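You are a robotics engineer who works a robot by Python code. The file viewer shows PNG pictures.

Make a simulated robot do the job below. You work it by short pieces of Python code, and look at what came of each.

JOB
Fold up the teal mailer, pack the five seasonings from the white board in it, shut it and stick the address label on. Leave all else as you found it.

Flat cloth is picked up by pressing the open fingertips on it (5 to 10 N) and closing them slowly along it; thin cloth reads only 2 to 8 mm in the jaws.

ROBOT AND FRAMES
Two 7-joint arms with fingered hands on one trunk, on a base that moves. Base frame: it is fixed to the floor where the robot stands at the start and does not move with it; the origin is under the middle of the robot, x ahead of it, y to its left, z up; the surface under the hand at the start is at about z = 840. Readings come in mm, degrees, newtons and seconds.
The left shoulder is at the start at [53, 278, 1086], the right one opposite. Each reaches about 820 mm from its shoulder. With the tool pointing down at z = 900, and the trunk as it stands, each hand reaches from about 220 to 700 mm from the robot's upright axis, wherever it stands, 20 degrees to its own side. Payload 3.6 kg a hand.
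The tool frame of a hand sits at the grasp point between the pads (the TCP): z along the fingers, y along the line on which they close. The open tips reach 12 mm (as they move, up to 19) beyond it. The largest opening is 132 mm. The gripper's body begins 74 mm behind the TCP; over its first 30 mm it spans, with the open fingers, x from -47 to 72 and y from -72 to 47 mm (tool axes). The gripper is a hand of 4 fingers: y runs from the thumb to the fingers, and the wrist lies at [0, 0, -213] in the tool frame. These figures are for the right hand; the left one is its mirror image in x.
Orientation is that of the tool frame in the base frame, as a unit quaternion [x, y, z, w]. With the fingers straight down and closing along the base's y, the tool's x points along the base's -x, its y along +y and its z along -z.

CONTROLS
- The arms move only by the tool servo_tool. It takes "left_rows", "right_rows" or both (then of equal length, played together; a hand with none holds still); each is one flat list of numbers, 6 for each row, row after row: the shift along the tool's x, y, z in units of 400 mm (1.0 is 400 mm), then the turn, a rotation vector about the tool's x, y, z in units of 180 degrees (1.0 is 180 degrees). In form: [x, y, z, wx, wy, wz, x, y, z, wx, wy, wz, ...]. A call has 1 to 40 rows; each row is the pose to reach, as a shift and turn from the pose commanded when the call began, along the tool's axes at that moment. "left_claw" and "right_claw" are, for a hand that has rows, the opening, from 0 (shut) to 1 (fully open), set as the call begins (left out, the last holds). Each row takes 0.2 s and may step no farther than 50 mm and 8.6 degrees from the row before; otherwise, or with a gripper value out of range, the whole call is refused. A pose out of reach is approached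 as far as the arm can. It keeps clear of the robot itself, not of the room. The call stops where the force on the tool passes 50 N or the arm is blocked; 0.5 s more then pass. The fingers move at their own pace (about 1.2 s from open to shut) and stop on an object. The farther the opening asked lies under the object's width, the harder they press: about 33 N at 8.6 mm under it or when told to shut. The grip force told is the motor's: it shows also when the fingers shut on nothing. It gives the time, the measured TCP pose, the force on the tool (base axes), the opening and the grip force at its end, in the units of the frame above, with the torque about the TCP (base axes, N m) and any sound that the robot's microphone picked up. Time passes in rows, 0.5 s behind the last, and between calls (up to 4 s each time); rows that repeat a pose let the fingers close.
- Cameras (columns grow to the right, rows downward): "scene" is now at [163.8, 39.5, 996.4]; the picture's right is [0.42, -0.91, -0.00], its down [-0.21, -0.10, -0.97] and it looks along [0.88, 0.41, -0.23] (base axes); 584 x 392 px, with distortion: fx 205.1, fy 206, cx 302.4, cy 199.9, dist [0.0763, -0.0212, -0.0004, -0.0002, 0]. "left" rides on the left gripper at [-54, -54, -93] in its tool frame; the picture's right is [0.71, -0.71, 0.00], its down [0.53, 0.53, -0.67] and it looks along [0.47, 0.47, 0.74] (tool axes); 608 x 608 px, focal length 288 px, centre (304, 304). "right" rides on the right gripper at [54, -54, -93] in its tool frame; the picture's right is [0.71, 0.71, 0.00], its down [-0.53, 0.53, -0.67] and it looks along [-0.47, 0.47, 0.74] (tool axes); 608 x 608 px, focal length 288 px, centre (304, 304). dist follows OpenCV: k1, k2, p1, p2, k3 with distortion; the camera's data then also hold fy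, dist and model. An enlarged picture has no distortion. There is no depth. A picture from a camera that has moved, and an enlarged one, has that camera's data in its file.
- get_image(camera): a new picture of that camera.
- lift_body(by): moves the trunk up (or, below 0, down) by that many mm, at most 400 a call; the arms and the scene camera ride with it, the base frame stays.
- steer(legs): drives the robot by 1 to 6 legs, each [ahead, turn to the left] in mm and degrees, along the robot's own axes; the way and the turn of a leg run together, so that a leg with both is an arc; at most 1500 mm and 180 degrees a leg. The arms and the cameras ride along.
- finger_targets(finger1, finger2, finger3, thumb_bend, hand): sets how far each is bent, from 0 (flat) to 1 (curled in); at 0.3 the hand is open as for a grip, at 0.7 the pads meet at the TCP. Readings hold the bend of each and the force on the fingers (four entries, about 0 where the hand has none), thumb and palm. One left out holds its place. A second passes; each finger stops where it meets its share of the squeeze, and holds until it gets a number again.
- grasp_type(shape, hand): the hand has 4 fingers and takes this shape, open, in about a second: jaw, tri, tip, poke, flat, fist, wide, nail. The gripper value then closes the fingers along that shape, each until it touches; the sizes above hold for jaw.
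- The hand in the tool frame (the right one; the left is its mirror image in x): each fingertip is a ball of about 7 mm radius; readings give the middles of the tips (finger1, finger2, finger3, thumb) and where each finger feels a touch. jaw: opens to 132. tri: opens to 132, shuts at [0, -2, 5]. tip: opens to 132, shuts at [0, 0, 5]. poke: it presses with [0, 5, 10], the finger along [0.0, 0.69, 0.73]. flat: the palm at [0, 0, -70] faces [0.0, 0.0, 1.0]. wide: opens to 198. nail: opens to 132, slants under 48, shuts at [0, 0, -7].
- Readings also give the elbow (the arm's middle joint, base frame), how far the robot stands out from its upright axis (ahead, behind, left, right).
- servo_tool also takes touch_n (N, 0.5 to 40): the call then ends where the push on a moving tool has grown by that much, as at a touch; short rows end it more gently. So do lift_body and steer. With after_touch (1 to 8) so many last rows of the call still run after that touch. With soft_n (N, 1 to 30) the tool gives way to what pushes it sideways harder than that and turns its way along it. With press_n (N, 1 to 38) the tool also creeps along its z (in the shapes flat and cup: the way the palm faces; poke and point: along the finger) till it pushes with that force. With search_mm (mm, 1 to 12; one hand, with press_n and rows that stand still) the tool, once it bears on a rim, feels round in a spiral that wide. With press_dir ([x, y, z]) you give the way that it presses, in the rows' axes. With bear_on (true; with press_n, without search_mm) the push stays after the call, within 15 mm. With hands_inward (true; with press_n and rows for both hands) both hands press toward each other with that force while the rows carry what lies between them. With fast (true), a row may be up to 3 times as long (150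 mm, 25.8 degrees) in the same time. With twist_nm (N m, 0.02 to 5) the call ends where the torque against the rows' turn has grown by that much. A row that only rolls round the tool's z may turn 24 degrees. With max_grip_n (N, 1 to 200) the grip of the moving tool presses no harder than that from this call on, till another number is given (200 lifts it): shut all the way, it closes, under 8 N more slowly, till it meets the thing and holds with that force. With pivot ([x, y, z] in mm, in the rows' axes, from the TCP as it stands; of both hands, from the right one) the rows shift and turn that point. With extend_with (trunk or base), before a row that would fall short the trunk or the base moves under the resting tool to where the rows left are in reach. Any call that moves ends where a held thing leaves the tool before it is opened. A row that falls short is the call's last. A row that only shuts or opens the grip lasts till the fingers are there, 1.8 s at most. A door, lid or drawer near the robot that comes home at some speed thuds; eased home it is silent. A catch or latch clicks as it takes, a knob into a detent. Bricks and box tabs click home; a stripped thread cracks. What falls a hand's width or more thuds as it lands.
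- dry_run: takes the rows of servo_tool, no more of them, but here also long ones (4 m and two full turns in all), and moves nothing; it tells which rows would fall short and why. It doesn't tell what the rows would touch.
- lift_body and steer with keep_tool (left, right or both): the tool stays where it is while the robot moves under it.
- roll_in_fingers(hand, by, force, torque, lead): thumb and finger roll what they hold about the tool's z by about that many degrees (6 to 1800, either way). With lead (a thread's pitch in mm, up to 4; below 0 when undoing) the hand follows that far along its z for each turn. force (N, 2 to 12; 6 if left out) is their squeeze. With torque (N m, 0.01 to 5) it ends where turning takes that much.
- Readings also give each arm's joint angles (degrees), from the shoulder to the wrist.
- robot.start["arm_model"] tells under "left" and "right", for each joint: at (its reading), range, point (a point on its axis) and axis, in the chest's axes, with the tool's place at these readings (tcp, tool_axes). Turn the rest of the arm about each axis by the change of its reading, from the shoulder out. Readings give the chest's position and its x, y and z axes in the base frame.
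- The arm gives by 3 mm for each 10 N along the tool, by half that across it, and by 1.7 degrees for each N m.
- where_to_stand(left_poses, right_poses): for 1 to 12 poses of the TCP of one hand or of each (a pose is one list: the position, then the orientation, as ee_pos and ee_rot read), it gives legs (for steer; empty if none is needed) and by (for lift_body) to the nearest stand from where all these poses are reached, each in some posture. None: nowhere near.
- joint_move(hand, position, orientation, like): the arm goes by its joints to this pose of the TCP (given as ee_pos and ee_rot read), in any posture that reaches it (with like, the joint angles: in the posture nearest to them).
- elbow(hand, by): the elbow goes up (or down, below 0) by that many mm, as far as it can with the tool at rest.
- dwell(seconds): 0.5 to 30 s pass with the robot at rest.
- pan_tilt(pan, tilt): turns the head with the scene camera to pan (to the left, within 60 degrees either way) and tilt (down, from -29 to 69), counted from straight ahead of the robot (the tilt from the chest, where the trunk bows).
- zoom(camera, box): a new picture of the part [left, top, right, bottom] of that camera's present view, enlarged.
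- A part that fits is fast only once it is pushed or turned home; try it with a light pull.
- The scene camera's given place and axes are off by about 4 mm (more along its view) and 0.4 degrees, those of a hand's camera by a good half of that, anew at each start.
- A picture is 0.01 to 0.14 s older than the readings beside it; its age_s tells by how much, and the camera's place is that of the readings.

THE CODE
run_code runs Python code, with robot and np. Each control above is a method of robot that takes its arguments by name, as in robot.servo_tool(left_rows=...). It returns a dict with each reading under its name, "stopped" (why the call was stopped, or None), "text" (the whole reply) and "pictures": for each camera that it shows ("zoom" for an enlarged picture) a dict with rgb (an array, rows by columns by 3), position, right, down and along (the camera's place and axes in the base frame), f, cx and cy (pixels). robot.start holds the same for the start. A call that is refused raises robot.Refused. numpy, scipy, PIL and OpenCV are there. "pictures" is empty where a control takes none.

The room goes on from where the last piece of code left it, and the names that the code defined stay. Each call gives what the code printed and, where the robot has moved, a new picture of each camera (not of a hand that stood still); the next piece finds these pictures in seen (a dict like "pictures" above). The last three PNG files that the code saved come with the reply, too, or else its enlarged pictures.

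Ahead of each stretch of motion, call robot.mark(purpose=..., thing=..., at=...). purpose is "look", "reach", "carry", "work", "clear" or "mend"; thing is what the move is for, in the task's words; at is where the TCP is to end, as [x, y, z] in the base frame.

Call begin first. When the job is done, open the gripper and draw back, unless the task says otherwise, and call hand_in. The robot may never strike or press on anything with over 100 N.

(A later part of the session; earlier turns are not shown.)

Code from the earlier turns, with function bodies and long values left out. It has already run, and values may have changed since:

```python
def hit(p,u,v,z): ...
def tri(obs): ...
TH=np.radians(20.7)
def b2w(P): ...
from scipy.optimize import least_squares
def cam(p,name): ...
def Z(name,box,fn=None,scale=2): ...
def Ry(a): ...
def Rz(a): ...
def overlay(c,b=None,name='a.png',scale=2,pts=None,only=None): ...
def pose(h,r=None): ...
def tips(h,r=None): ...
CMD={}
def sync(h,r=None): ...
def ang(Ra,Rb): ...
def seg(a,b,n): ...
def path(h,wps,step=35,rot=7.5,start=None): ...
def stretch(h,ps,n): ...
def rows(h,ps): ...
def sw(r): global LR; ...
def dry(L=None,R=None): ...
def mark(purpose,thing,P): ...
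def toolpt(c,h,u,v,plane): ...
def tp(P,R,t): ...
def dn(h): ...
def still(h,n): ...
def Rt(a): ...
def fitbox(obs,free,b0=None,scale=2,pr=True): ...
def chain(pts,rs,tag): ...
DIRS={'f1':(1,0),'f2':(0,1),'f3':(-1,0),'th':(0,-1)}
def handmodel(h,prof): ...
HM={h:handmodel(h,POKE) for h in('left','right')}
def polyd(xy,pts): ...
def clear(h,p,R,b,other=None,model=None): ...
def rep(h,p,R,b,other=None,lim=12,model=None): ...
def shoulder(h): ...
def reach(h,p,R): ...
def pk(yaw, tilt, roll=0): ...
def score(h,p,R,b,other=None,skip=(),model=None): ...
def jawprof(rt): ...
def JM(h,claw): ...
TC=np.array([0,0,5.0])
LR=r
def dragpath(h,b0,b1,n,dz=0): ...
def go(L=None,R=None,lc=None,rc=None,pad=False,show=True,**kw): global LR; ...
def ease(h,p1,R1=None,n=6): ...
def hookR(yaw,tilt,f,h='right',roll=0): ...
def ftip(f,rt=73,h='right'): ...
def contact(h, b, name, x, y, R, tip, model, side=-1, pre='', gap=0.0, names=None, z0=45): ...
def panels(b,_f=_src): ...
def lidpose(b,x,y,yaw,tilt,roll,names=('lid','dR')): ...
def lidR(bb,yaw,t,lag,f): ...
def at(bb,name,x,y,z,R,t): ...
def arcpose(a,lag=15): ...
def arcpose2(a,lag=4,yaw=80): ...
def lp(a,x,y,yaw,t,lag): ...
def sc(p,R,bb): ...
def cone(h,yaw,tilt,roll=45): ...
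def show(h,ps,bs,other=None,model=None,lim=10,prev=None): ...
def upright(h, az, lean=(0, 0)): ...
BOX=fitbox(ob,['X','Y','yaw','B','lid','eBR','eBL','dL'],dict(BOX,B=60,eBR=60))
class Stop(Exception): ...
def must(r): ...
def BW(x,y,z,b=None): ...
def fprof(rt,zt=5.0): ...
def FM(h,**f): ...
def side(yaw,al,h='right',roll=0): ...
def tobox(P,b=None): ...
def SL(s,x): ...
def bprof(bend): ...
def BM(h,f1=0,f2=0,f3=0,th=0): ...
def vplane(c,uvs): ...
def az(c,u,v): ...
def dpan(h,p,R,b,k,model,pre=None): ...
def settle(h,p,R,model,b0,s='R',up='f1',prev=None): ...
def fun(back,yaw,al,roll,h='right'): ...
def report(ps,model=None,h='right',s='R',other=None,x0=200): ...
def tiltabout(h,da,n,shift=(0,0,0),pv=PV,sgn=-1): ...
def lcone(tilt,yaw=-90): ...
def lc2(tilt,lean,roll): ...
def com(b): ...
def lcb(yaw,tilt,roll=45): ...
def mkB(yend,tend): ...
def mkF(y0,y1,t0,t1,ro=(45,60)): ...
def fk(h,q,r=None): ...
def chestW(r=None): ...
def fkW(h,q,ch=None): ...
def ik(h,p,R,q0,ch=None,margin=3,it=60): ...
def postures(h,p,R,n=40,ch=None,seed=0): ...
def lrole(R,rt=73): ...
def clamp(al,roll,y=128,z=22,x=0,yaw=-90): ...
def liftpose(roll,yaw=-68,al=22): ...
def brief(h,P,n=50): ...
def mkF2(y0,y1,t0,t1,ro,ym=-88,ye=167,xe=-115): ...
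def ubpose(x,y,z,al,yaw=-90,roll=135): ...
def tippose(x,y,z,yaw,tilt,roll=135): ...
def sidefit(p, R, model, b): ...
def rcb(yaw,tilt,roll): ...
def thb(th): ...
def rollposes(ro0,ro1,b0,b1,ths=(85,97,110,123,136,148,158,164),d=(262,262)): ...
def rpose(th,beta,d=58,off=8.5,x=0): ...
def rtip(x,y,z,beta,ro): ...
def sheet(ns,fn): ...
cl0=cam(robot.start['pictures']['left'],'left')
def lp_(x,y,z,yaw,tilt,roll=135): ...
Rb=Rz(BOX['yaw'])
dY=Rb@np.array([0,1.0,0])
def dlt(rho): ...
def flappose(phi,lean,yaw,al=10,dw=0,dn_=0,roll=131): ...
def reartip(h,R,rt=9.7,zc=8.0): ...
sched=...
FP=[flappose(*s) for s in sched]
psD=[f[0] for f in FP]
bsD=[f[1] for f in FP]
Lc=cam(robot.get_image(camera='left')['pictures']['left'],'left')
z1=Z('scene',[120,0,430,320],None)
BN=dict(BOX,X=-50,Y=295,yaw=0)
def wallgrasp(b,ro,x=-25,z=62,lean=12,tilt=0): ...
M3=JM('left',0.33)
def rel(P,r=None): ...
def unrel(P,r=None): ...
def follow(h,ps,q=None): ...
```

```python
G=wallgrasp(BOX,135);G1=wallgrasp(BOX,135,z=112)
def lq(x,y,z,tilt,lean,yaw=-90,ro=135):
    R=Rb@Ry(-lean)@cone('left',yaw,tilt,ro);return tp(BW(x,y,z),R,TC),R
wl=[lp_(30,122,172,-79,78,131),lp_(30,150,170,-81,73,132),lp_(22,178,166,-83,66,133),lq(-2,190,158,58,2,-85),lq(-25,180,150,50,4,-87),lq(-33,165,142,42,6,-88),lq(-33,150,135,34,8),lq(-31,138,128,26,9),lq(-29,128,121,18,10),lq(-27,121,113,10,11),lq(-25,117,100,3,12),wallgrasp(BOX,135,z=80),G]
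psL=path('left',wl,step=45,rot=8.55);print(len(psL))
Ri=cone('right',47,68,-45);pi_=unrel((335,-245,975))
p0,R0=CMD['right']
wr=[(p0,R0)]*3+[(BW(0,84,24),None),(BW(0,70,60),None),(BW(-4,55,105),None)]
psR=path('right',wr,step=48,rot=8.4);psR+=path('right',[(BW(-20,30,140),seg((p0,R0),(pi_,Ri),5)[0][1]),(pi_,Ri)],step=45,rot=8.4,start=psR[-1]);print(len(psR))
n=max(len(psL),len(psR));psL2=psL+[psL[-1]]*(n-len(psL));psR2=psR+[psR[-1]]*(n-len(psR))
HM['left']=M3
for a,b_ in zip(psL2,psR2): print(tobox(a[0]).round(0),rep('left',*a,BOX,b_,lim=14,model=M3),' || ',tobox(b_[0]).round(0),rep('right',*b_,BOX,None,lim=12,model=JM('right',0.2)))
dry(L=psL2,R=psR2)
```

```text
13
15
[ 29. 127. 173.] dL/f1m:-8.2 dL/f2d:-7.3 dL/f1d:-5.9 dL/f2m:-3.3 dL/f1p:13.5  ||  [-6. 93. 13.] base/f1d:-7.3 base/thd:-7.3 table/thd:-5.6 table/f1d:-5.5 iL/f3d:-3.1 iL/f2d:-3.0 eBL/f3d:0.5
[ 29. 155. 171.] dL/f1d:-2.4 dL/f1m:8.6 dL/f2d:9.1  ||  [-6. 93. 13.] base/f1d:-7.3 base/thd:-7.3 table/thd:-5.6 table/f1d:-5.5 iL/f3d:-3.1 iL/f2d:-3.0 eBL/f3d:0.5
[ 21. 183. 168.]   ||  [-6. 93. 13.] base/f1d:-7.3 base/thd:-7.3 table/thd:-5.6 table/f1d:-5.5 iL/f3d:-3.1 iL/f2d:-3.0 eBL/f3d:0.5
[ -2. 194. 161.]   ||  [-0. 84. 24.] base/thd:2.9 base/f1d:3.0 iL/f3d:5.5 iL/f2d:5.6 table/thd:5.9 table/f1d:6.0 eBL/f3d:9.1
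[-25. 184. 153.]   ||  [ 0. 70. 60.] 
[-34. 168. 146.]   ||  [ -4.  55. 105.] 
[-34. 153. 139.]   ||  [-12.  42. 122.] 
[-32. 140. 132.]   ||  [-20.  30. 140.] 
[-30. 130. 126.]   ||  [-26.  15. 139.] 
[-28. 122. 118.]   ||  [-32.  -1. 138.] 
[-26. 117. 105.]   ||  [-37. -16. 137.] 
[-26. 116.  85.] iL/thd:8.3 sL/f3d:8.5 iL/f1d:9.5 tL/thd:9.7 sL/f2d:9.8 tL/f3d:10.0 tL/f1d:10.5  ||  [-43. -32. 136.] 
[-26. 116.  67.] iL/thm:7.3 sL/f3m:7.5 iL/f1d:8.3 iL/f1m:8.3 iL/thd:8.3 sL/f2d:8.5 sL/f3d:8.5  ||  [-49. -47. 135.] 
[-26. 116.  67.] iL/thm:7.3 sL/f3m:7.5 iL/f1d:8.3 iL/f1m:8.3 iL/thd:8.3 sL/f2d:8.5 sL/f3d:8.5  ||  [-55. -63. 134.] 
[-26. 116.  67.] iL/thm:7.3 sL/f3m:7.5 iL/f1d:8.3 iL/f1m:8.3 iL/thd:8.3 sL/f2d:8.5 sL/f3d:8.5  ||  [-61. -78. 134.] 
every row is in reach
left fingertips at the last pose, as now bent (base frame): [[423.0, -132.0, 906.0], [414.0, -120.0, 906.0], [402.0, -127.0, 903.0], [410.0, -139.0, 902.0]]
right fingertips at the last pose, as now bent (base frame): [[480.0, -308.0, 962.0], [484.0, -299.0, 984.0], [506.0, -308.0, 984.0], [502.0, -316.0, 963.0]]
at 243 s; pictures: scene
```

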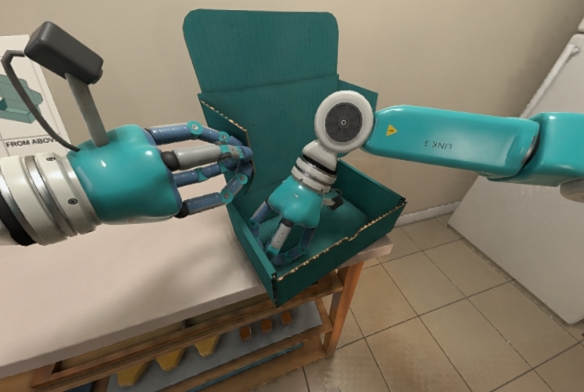

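```python
mark('reach','teal mailer: left wall, to slide the box toward the board',G[0])
r=go(L=psL2,R=psR2,lc=0.33,rc=0.2)
print(tobox(tips('left')).round(1),r['stands out'])
Lc=cam(robot.get_image(camera='left')['pictures']['left'],'left')
overlay(Lc,BOX,'b.png')
S=cam(robot.get_image(camera='scene')['pictures']['scene'],'scene');overlay(S,BOX,'a.png',scale=2.4)
```

```text
t=246.9 stopped=None chestz=1251.8
 l: p[-178.7  -30.3  907.8] z[ 0.2   0.04 -0.98] y[0.52 0.84 0.15] F[ 0.3  0.2 -0.6] w43.3 ff[0.0, 0.1, 0.0, 0.0, 0.0, 0.1] q[  58    6  -72   97 -135  102  -30]
 r: p[-169.1 -230.6  975.2] z[ 0.64  0.68 -0.37] y[-0.34  0.67  0.66] F[ 0.4  0.2 -0.6] w26.5 ff[0.0, 0.0, 0.0, 0.0, 0.1, 0.0] q[ -23   46   -7  134 -111   33  103]
 >> left joints allow a turn about the tool's z of: [160.0, -220.0]
 >> right joints allow a turn about the tool's z of: [80.0, -340.0]
[[ -3.4  97.6  65.2]
 [ -4.4 138.   65.3]
 [-43.2 138.   56.9]
 [-43.2  99.   56.6]] [383.0, 261.0, 347.0, 578.0]
at 247 s; pictures: scene, right, left, b.png, a.png
```

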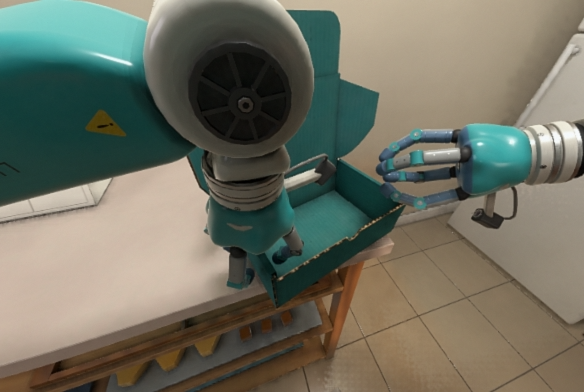

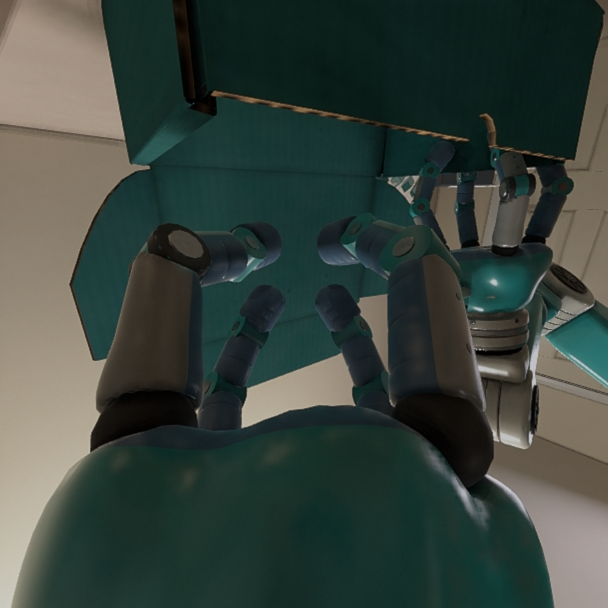

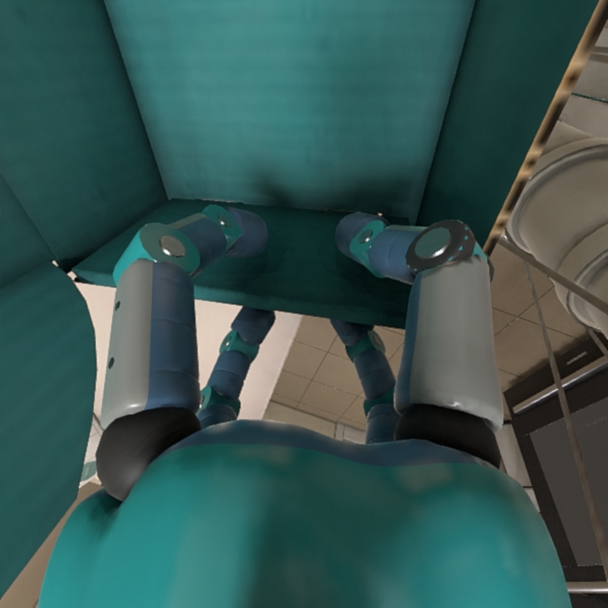

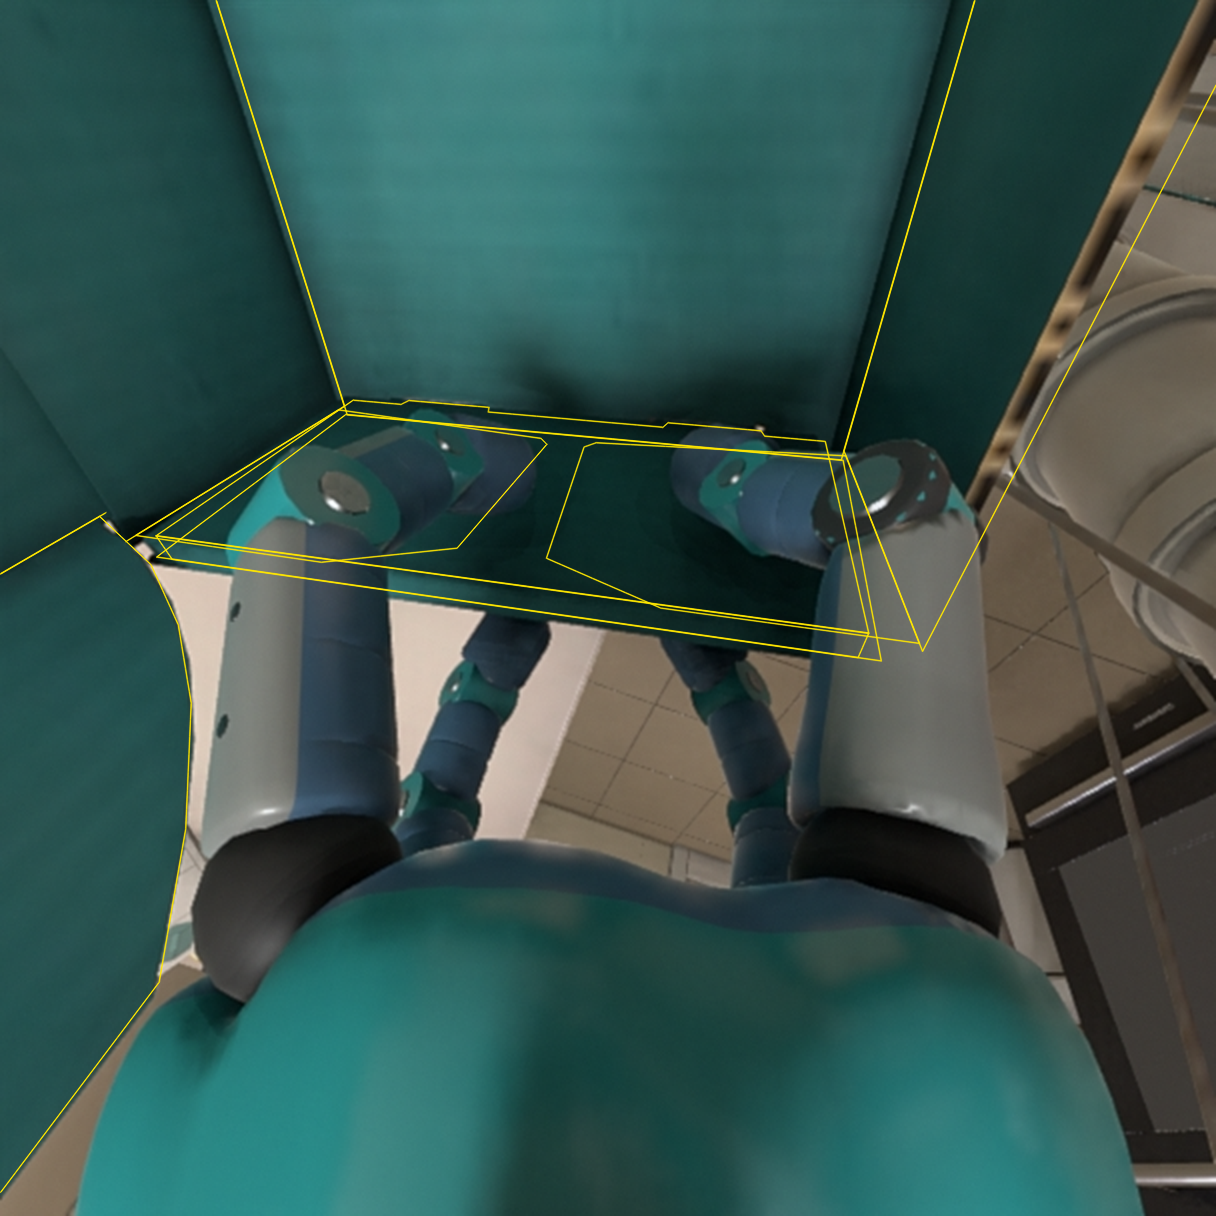

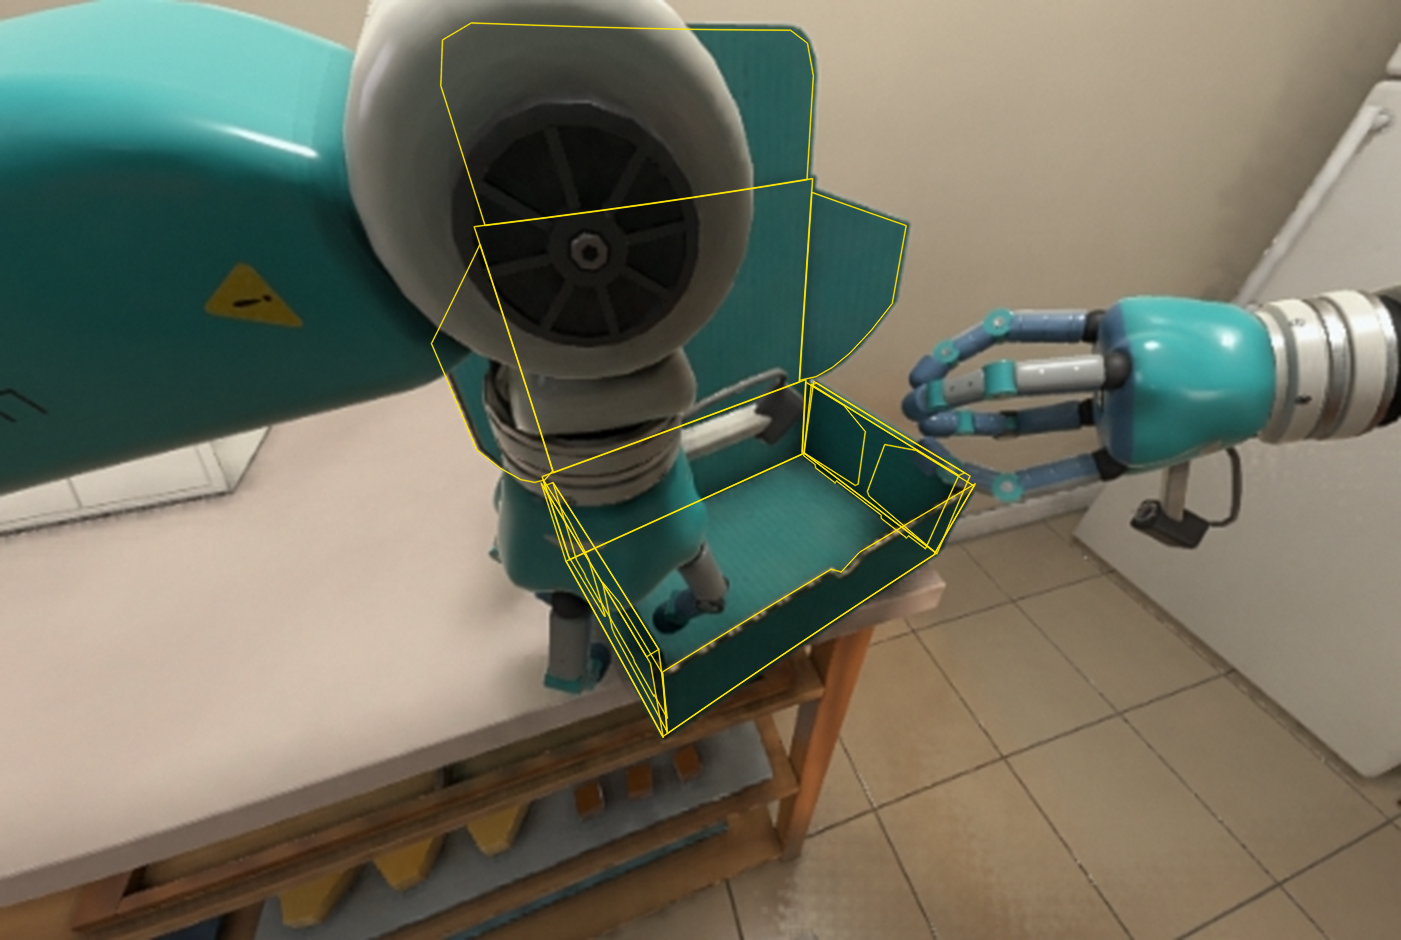

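```python
print('stove base',hit(Lc,1005/2,788/2,0).round(0),hit(Lc,1210/2,700/2,0).round(0))
p0,R0=CMD['left'];p0=p0-dY*1.2
mark('reach','teal mailer: left wall, to slide the box toward the board',p0)
r=go(L=[(p0,R0)]*4,lc=0.0,max_grip_n=18)
print(tobox(tips('left')).round(1),r['left_gripper_force'])
S=cam(robot.get_image(camera='scene')['pictures']['scene'],'scene');overlay(S,BOX,'a.png',scale=2.4)
```

```text
stove base [-1297.  1018.    -0.] [-1414.   568.     0.]
t=248.2 stopped=None chestz=1253.1
 l: p[-179.4  -31.4  909.8] z[ 0.2   0.04 -0.98] y[0.52 0.84 0.15] F[-0.5 -0.9  0.4] w13.2 ff[0.8, 0.7, 1.0, 0.1, 1.3, 0.0] q[  60    6  -73   97 -134  101  -30]
 r: p[-169.2 -230.4  975. ] z[ 0.63  0.68 -0.37] y[-0.34  0.67  0.66] F[0.4 0.9 0.3] w26.5 ff[0.0, 0.0, 0.1, 0.0, 0.1, 0.0] q[ -23   46   -7  134 -110   33  102]
 >> left_mean force: [-0.29, -0.18, 0.02]
 >> left_touch: [[-8.1, 4.0, 6.0], [-4.4, 12.6, 5.4], [12.7, -3.9, 5.9], [4.3, -8.6, 6.2]]
 >> right_mean force: [-0.19, 0.15, 0.12]
 >> left joints allow a turn about the tool's z of: [160.0, -220.0]
[[-15.4 107.1  64.3]
 [-13.  129.1  65.8]
 [-35.2 128.9  60.7]
 [-33.7 108.2  60.6]] 2.9
at 248 s; pictures: scene, left, a.png
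```

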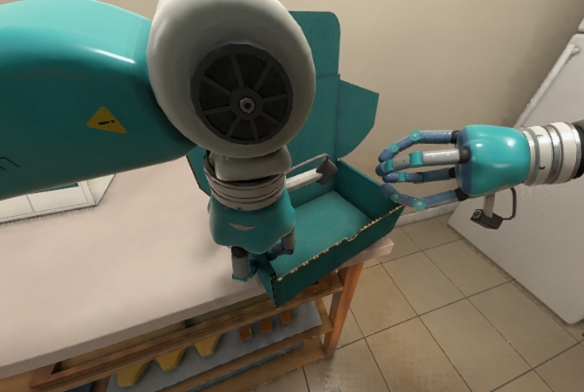

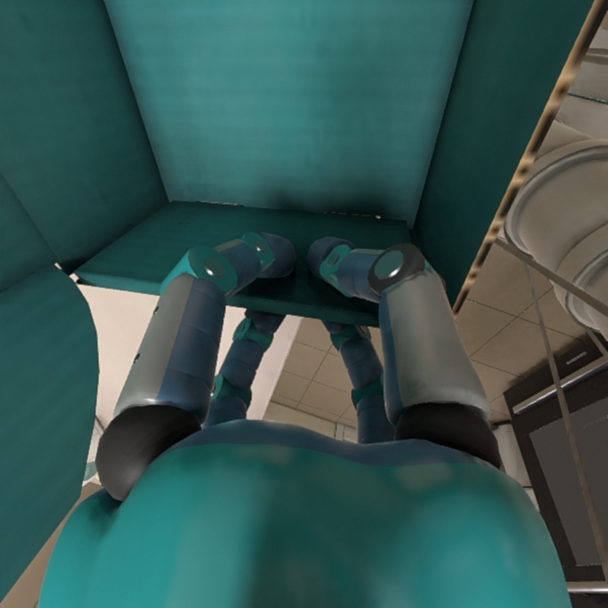

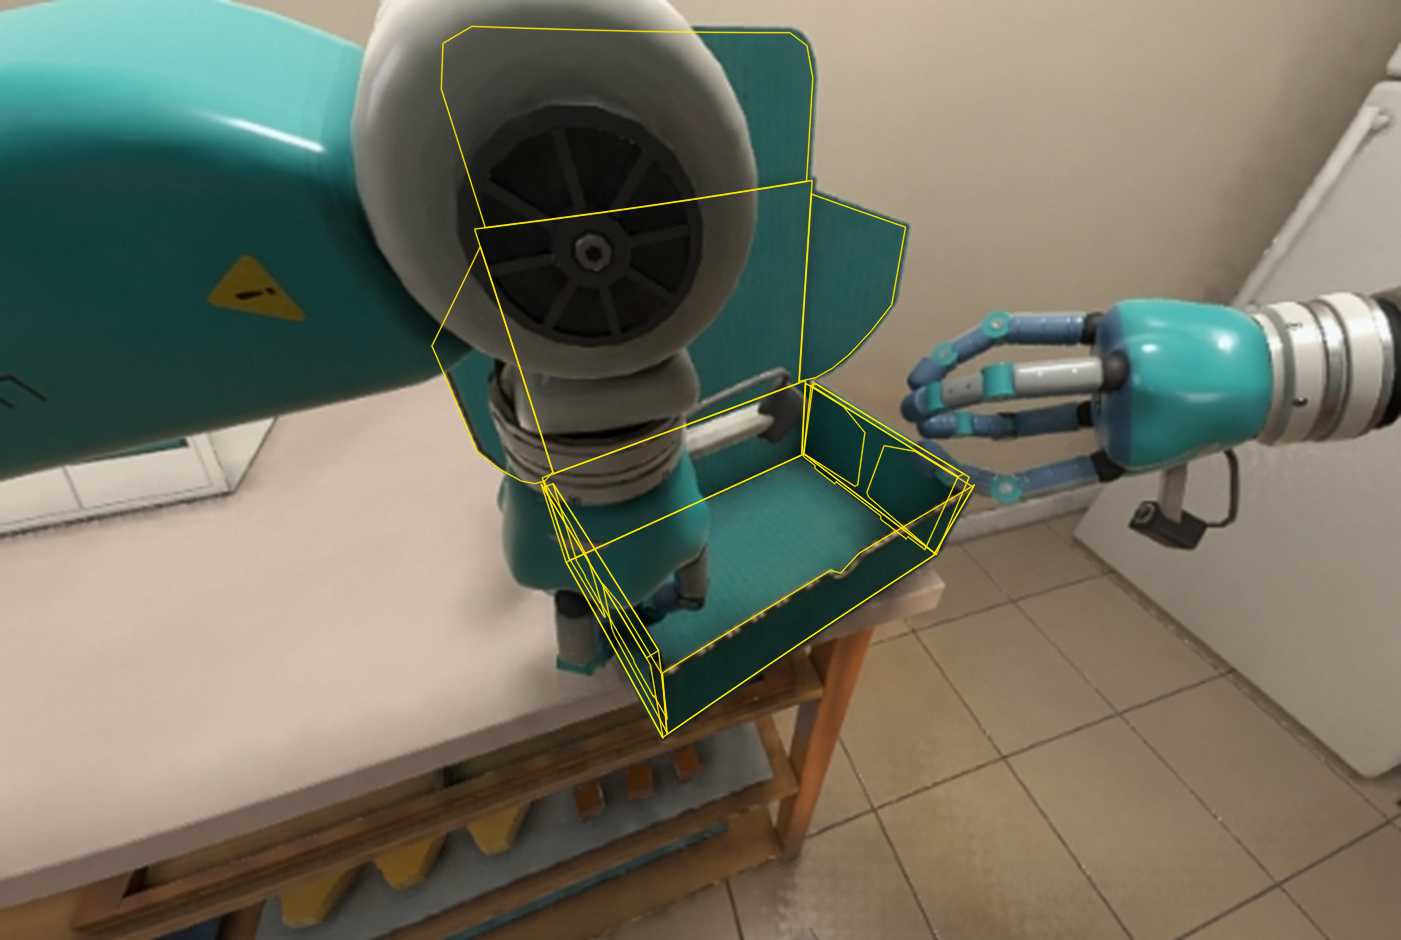

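```python
pg,Rg=pose('left');loc=Rb.T@(pg-np.array([BOX['X'],BOX['Y'],0]));Rloc=Rb.T@Rg
def ease2(n,a=0.25):
    t=(np.arange(n)+0.5)/n;v=np.minimum(1,np.minimum(t,1-t)/a);return np.cumsum(v)/v.sum()
ps=[];bs=[]
for t in ease2(15,0.3):
    b=dict(BOX,X=BOX['X']+(BN['X']-BOX['X'])*min(1,t*1.25)**0.9,Y=BOX['Y']+(BN['Y']-BOX['Y'])*t,yaw=BOX['yaw']*(1-t));bs.append(b)
    ps.append((np.array([b['X'],b['Y'],1.5*np.sin(np.pi*t)])+Rz(b['yaw'])@loc,Rz(b['yaw'])@Rloc))
print([round(np.linalg.norm(a[0]-b[0])) for a,b in zip([CMD['left']]+ps,ps)])
for (p,R),b in list(zip(ps,bs))[::3]: print(rep('right',*pose('right'),b,None,lim=40,model=JM('right',0.2)))
print(rep('left',*ps[-1],None,None,lim=60,model=M3))
dry(L=ps)
mark('carry','teal mailer: slide it toward the white board',ps[-1][0])
r=go(L=ps);print(r['left_gripper_force'])
```

```text
[5, 15, 25, 34, 44, 44, 44, 43, 43, 43, 43, 33, 23, 14, 5]
tR/thp:31.5 sR/thp:32.1 tR/thm:32.2 sR/thm:32.8 iR/thp:33.8 F/thp:34.0 iR/thm:34.1




disp/f2p:38.5 disp/f2m:39.1 disp/f2d:43.6 table/f3d:53.3 table/thd:53.4
every row is in reach
left fingertips at the last pose, as now bent (base frame): [[363.0, 315.0, 905.0], [358.0, 336.0, 906.0], [336.0, 328.0, 900.0], [346.0, 309.0, 901.0]]
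t=251.7 stopped=None chestz=1253.9
 l: p[-76.7 413.6 907.9] z[ 0.21 -0.   -0.98] y[0.69 0.7  0.15] F[-2.2 -0.5  2.9] w13.5 ff[20.7, 18.9, 19.5, 0.0, 18.7, 0.0] q[  46   74  -65  104 -110   62  -94]
 r: p[-169.3 -230.5  974.9] z[ 0.64  0.68 -0.37] y[-0.34  0.68  0.66] F[-0.4  0.6  0.2] w26.5 ff[0.0, 0.1, 0.0, 0.0, 0.0, 0.0] q[ -23   46   -7  134 -110   32  102]
 >> left_touch: [[-7.7, 2.8, 6.5], [-3.1, 12.1, 7.5], [11.7, -4.1, 6.9], [1.9, -6.2, 4.8]]
 >> left joints allow a turn about the tool's z of: [80.0, -310.0]
18.6
at 252 s; pictures: scene, left
```

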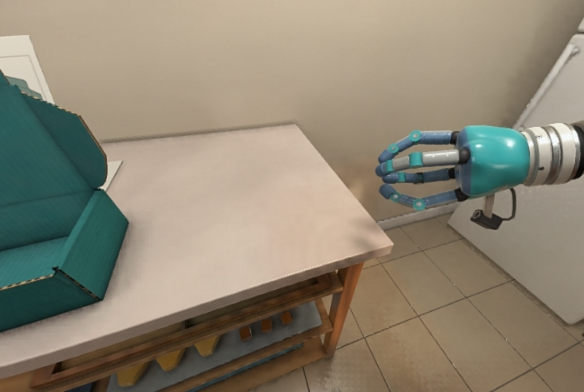

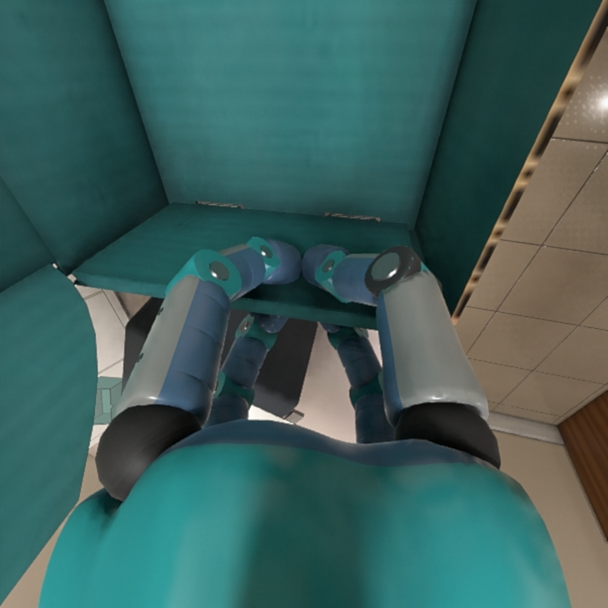

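```python
BOX.update(X=-51,Y=295,yaw=0);Rb=Rz(0);dY=np.array([0,1.0,0])
sync('left');p0,R0=CMD['left']
ps=[(p0+[0,0,1],R0),(p0+[0,0,3],R0),(p0+[-2,0,22],R0),(p0+[-10,0,60],R0),(p0+[-26,-4,100],R0),(p0+[-42,-10,128],R0)]
mark('clear','teal mailer',ps[-1][0])
r=go(L=ps,lc=0.33,max_grip_n=200)
r=robot.pan_tilt(pan=48,tilt=28);sw(r);print(r['stands out'])
S=cam(robot.get_image(camera='scene')['pictures']['scene'],'scene');overlay(S,BOX,'a.png',scale=2.4)
```

```text
t=253.4 stopped=None chestz=1253.8
 l: p[-118.6  403.4 1034.9] z[ 0.21 -0.   -0.98] y[0.69 0.71 0.15] F[0.2 0.9 0.5] w45.4 ff[0.1, 0.0, 0.1, 0.0, 0.1, 0.0] q[ 53  88 -57 121 -98  73 -89]
 r: p[-169.1 -230.3  974.9] z[ 0.64  0.68 -0.37] y[-0.34  0.68  0.66] F[ 0.3 -0.6 -0.2] w26.5 ff[0.0, 0.0, 0.0, 0.1, 0.1, 0.0] q[ -23   46   -7  134 -110   32  102]
 >> left joints allow a turn about the tool's z of: [80.0, -260.0]
t=255.2 stopped=None chestz=1253.9
 l: p[-119.   403.2 1034.6] z[ 0.21 -0.   -0.98] y[0.7  0.7  0.14] F[ 0.5 -0.4 -0.9] w45.4 ff[0.0, 0.1, 0.1, 0.1, 0.0, 0.1] q[ 53  88 -57 121 -98  72 -90]
 r: p[-169.6 -230.8  975.4] z[ 0.64  0.68 -0.37] y[-0.34  0.68  0.66] F[ 0.2 -0.8 -0.1] w26.5 ff[0.1, 0.1, 0.0, 0.0, 0.0, 0.0] q[ -23   46   -7  134 -110   32  102]
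[455.0, 260.0, 643.0, 578.0]
at 255 s; pictures: scene, left, a.png
```

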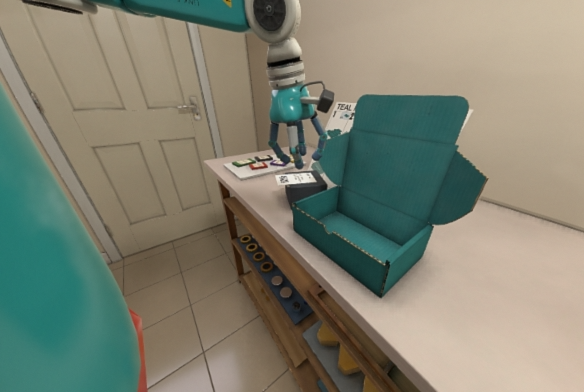

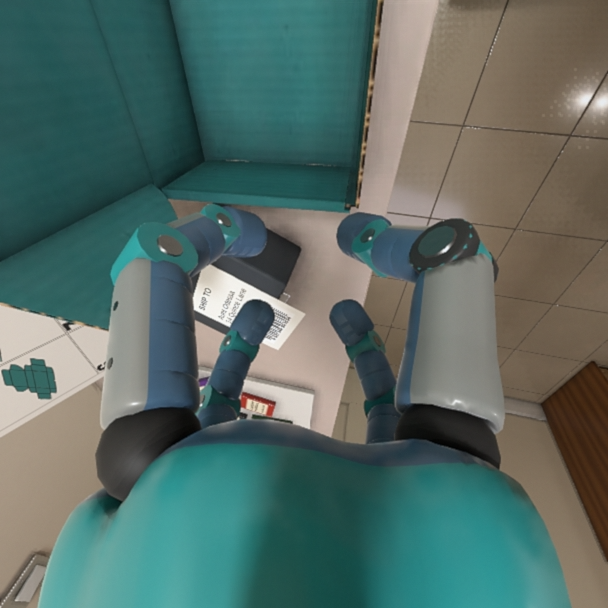

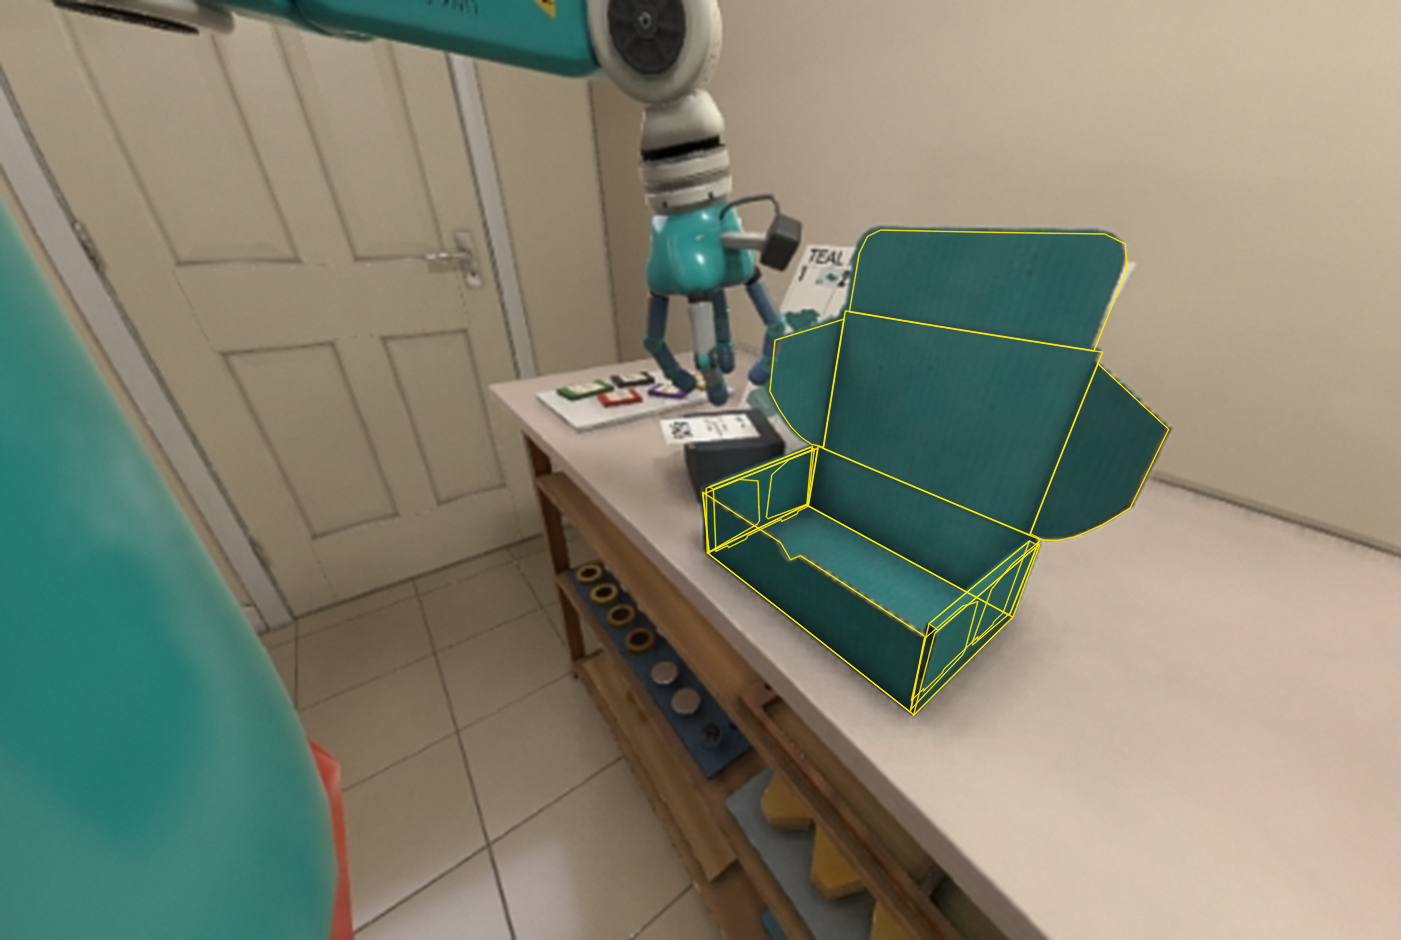

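```python
zp=Z('scene',[215,135,315,195],'a.png')
zl=Z('left',[180,340,330,440],'b.png')
zd=Z('left',[180,230,330,370],'c.png')
print(S['position'])
```

```text
[-377.99326035   80.55560324 1155.41608111]
at 255 s; pictures: a.png, b.png, c.png
```

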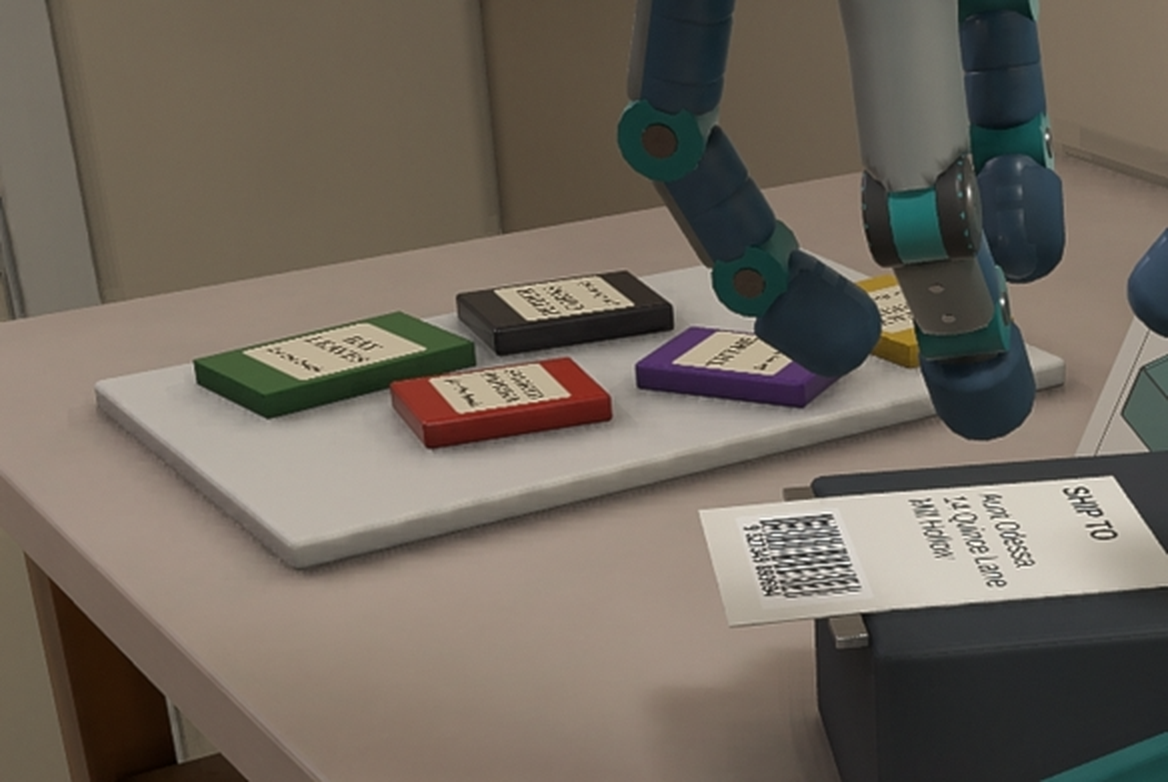

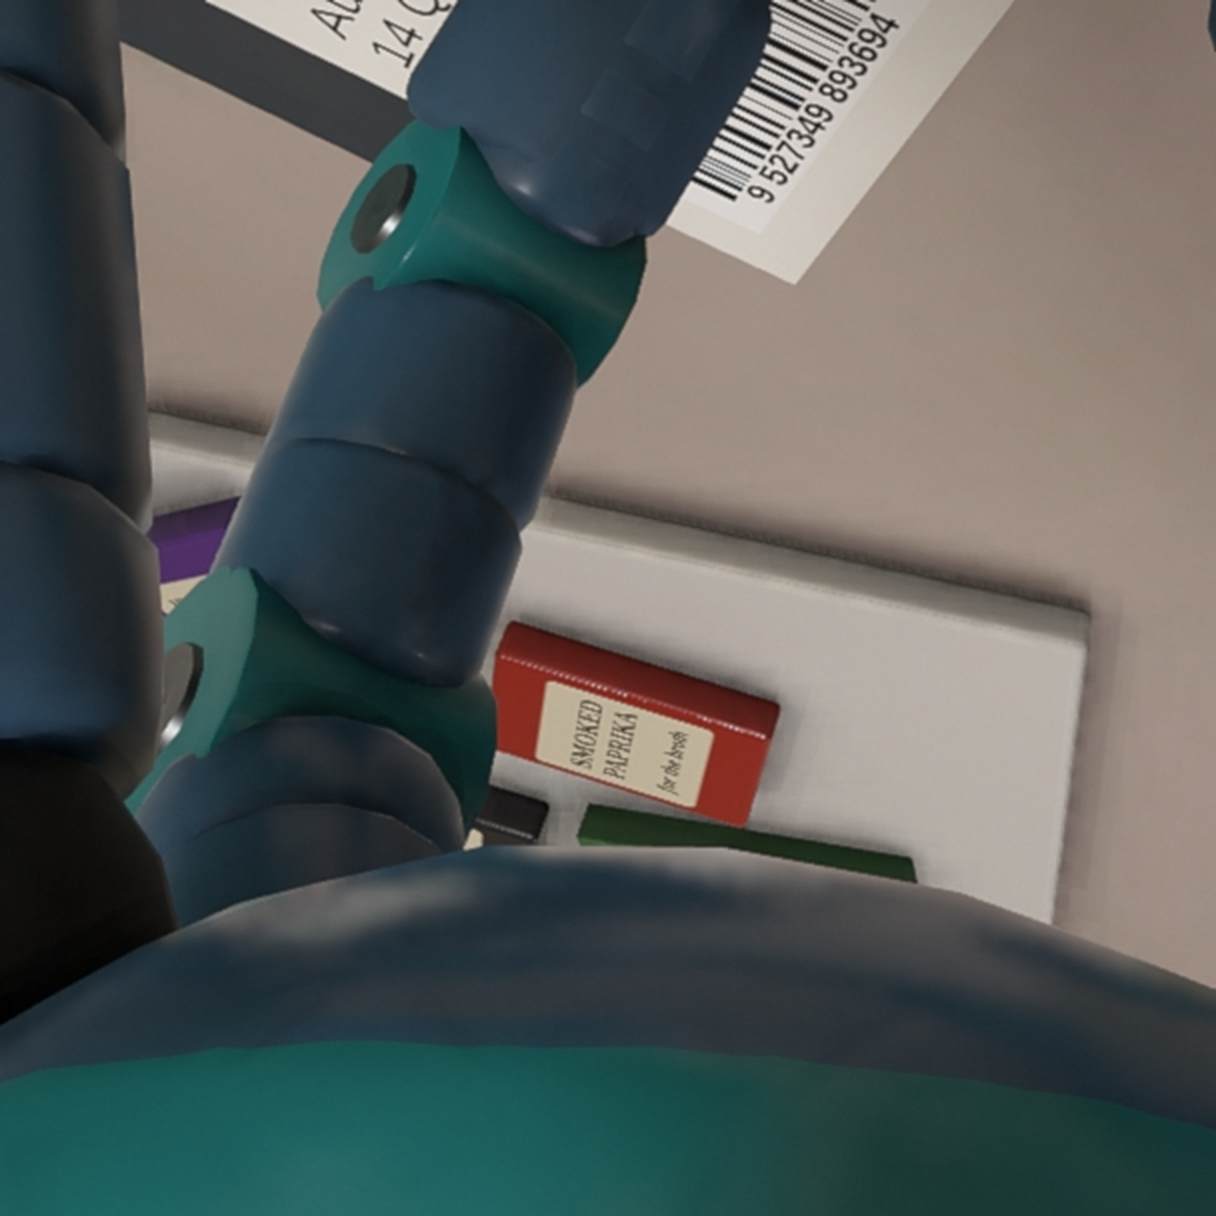

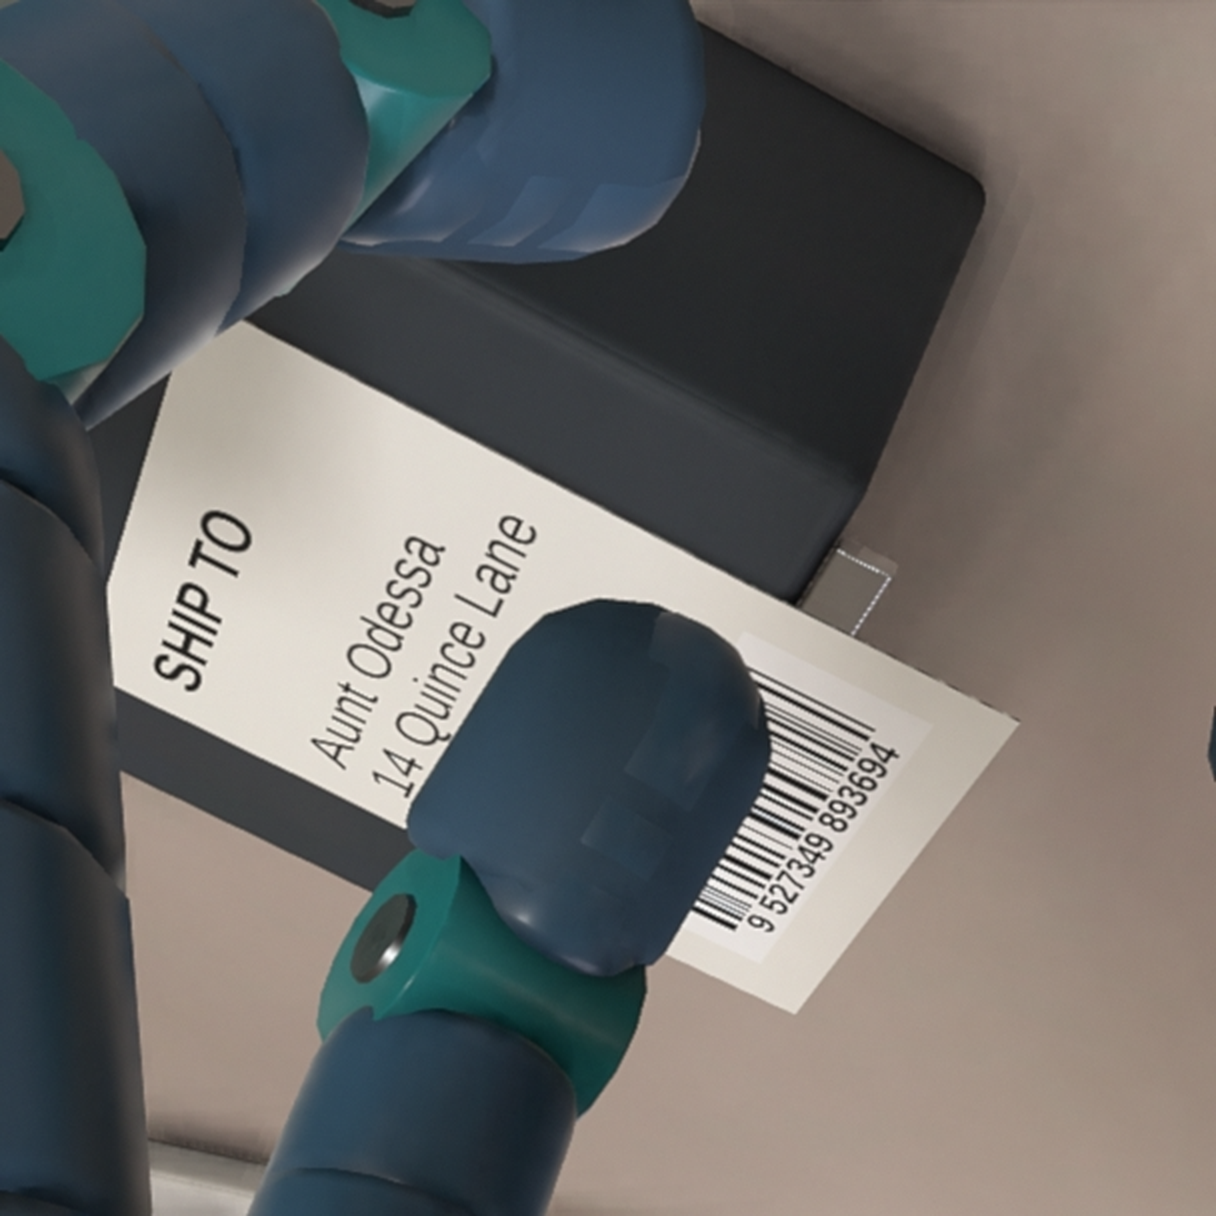

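```python
def T2(*o): 
    X,res=tri([(c,u/2,v/2) for c,u,v in o]);return X.round(1),np.round(res,1)
def H2(c,u,v,z): return hit(c,u/2,v/2,z).round(1)
print('board corner bottom',H2(zp,300,569,840),H2(zl,1090,612,840),'top',T2((zp,295,546),(zl,1086,648)))
print('red near-left top',T2((zp,424,424),(zl,768,737)),'bottom',T2((zp,427,447),(zl,779,705)))
print('red near-right top',T2((zp,610,396),(zl,497,656)))
print('label FR',T2((zp,730,627),(zd,1020,721)),'FL',T2((zp,699,510),(zd,795,1014)))
zt_=862
for n,c in dict(green=[(194,360),(402,311),(475,343),(268,394)],red=[(391,381),(570,358),(610,396),(424,424)],black=[(456,294),(627,271),(673,304),(495,330)],purple=[(637,365),(692,327),(803,381)]).items():
    Q=np.array([H2(zp,u,v,zt_) for u,v in c]);print(n,Q[:,:2].round(0).tolist(),np.linalg.norm(np.diff(Q,axis=0),axis=1).round(0))
print('yellow',[H2(cl0,u,v,zt_).round(0) for u,v in[(78,670),(95,733),(22,728)]])
print('board',[H2(zp,u,v,850).round(0) for u,v in[(96,383),(295,546),(1063,362)]])
print('table left end',H2(S,490/1.2,387/1.2,840),'door base',hit(S,295/2.4,617/2.4,0).round(0),hit(S,540/2.4,535/2.4,0).round(0),'leg',hit(S,575/2.4,678/2.4,0).round(0))
```

```text
board corner bottom [-92.4 799.2 840. ] [-95.7 796.1 840. ] top (array([-97. , 789.4, 852.7]), array([0.3, 0.3]))
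red near-left top (array([-23.5, 839.3, 862.8]), array([0.7, 0.7])) bottom (array([-23.9, 838.4, 854.7]), array([0.6, 0.6]))
red near-right top (array([ 41.4, 822.7, 864. ]), array([0., 0.]))
label FR (array([-95.5, 532.5, 914.6]), array([0.3, 0.3])) FL (array([-61.4, 598.6, 915.3]), array([0.2, 0.2]))
green [[-57.0, 962.0], [33.0, 969.0], [36.0, 914.0], [-51.0, 908.0]] [90. 55. 87.]
red [[-10.0, 893.0], [55.0, 875.0], [44.0, 828.0], [-22.0, 843.0]] [68. 48. 68.]
black [[61.0, 976.0], [132.0, 961.0], [122.0, 909.0], [50.0, 924.0]] [73. 53. 74.]
purple [[70.0, 852.0], [112.0, 878.0], [109.0, 797.0]] [49. 81.]
yellow [array([160., 795., 862.]), array([159., 881., 862.]), array([213., 898., 862.])]
board [array([-84., 995., 850.]), array([-94., 795., 850.]), array([221., 781., 850.])]
table left end [-128.6 1118.3  840. ] door base [-649. 1877.    0.] [  98. 1833.    0.] leg [ -87. 1093.    0.]
at 255 s; pictures: none, as the robot has not moved
```

```python
def stand(r=None):
    r=r or LR;x,y,hd=r['robot x, y, heading'];o=b2w([x,y,0]);return np.array([o[0],o[1],hd-20.7])
def sim(legs,s=None,slip=(35,30),n=20):
    s=np.array(stand() if s is None else s,float);o=[s.copy()]
    for a,t in legs:
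        for _ in range(n):
            dt=np.radians(t)/n;v=np.array([a/n+abs(dt)*slip[1],-dt*slip[0],0]);s[:2]+=(Rz(s[2]+t/n/2)@v)[:2];s[2]+=t/n;o.append(s.copy())
    return np.array(o)
print(stand())
def armpts():
    P=[]
    for h in('left','right'):
        p,R=pose(h);C,r_,_=JM(h,0.33 if h=='left' else 0.2);P+=[(rel(p+R@c),rr) for c,rr in zip(C,r_)]
        e=b2w(LR[h+'_elbow']);w=p-213*R[:,2];s=shoulder(h)
        P+=[(rel(a+(b-a)*t),rr) for a,b,rr in((e,w,62),(s,e,72)) for t in np.linspace(0,1,6)]
    return np.array([a[0] for a in P]),np.array([a[1] for a in P])
def driveclear(tr,b=None):
    C,r_=armpts();best={}
    for s in tr:
        Cw=C@Rz(s[2]).T+[s[0],s[1],0]
        D,_=clear('left',np.zeros(3),np.eye(3),b or BOX,None,(Cw,r_,None))
        for k,d in D.items():
            if d.min()<best.get(k,(1e9,))[0]: best[k]=(round(float(d.min())),s.round(0).tolist())
        cs=np.array([[250,215,0],[250,-215,0],[-255,215,0],[-255,-215,0]])@Rz(s[2]).T+[s[0],s[1],0]
        g=(-143+0.045*cs[:,1]-cs[:,0]).min()
        if g<best.get('shelf',(1e9,))[0]: best['shelf']=(round(float(g)),s.round(0).tolist())
    print(sorted(best.items(),key=lambda a:a[1][0])[:5],'min X',tr[:,0].min().round())
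goal=np.array([-452,440,-13])
for th,R3,L4 in[(85,150,30),(80,150,30),(90,130,40),(75,170,20)]:
    def legs(x): return [[x[0],th-stand()[2]],[x[1],0],[R3*np.radians(th-goal[2]),goal[2]-th],[L4,0]]
    s=least_squares(lambda x:sim(legs(x))[-1][:2]-goal[:2],[-200,400]);lg=np.round(legs(s.x),1).tolist();print(lg);driveclear(sim(lg))
```

```text
[-514.01892329    1.59577544    2.3       ]
[[-392.6, 82.7], [498.8, 0.0], [256.6, -98.0], [30.0, 0.0]]
[('shelf', (44, [-452.0, 440.0, -13.0])), ('F', (47, [-558.0, 433.0, 12.0])), ('eFR', (56, [-528.0, 442.0, 2.0])), ('sR', (59, [-528.0, 442.0, 2.0])), ('tR', (60, [-528.0, 442.0, 2.0]))] min X -714.0
[[-443.4, 77.7], [545.2, 0.0], [243.5, -93.0], [30.0, 0.0]]
[('shelf', (44, [-452.0, 440.0, -13.0])), ('F', (47, [-568.0, 428.0, 15.0])), ('eFR', (56, [-526.0, 443.0, 1.0])), ('sR', (59, [-526.0, 443.0, 1.0])), ('tR', (60, [-526.0, 443.0, 1.0]))] min X -766.0
[[-323.1, 87.7], [463.2, 0.0], [233.7, -103.0], [40.0, 0.0]]
[('shelf', (44, [-452.0, 440.0, -13.0])), ('F', (46, [-588.0, 419.0, 23.0])), ('tR', (57, [-653.0, 250.0, 90.0])), ('eFR', (59, [-549.0, 439.0, 8.0])), ('sR', (59, [-653.0, 250.0, 90.0]))] min X -657.0
[[-516.6, 72.7], [589.9, 0.0], [261.1, -88.0], [20.0, 0.0]]
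[('shelf', (44, [-452.0, 440.0, -13.0])), ('F', (46, [-563.0, 428.0, 13.0])), ('eFR', (52, [-518.0, 442.0, 0.0])), ('sR', (55, [-518.0, 442.0, 0.0])), ('tR', (56, [-518.0, 442.0, 0.0]))] min X -837.0
at 255 s; pictures: none, as the robot has not moved
```

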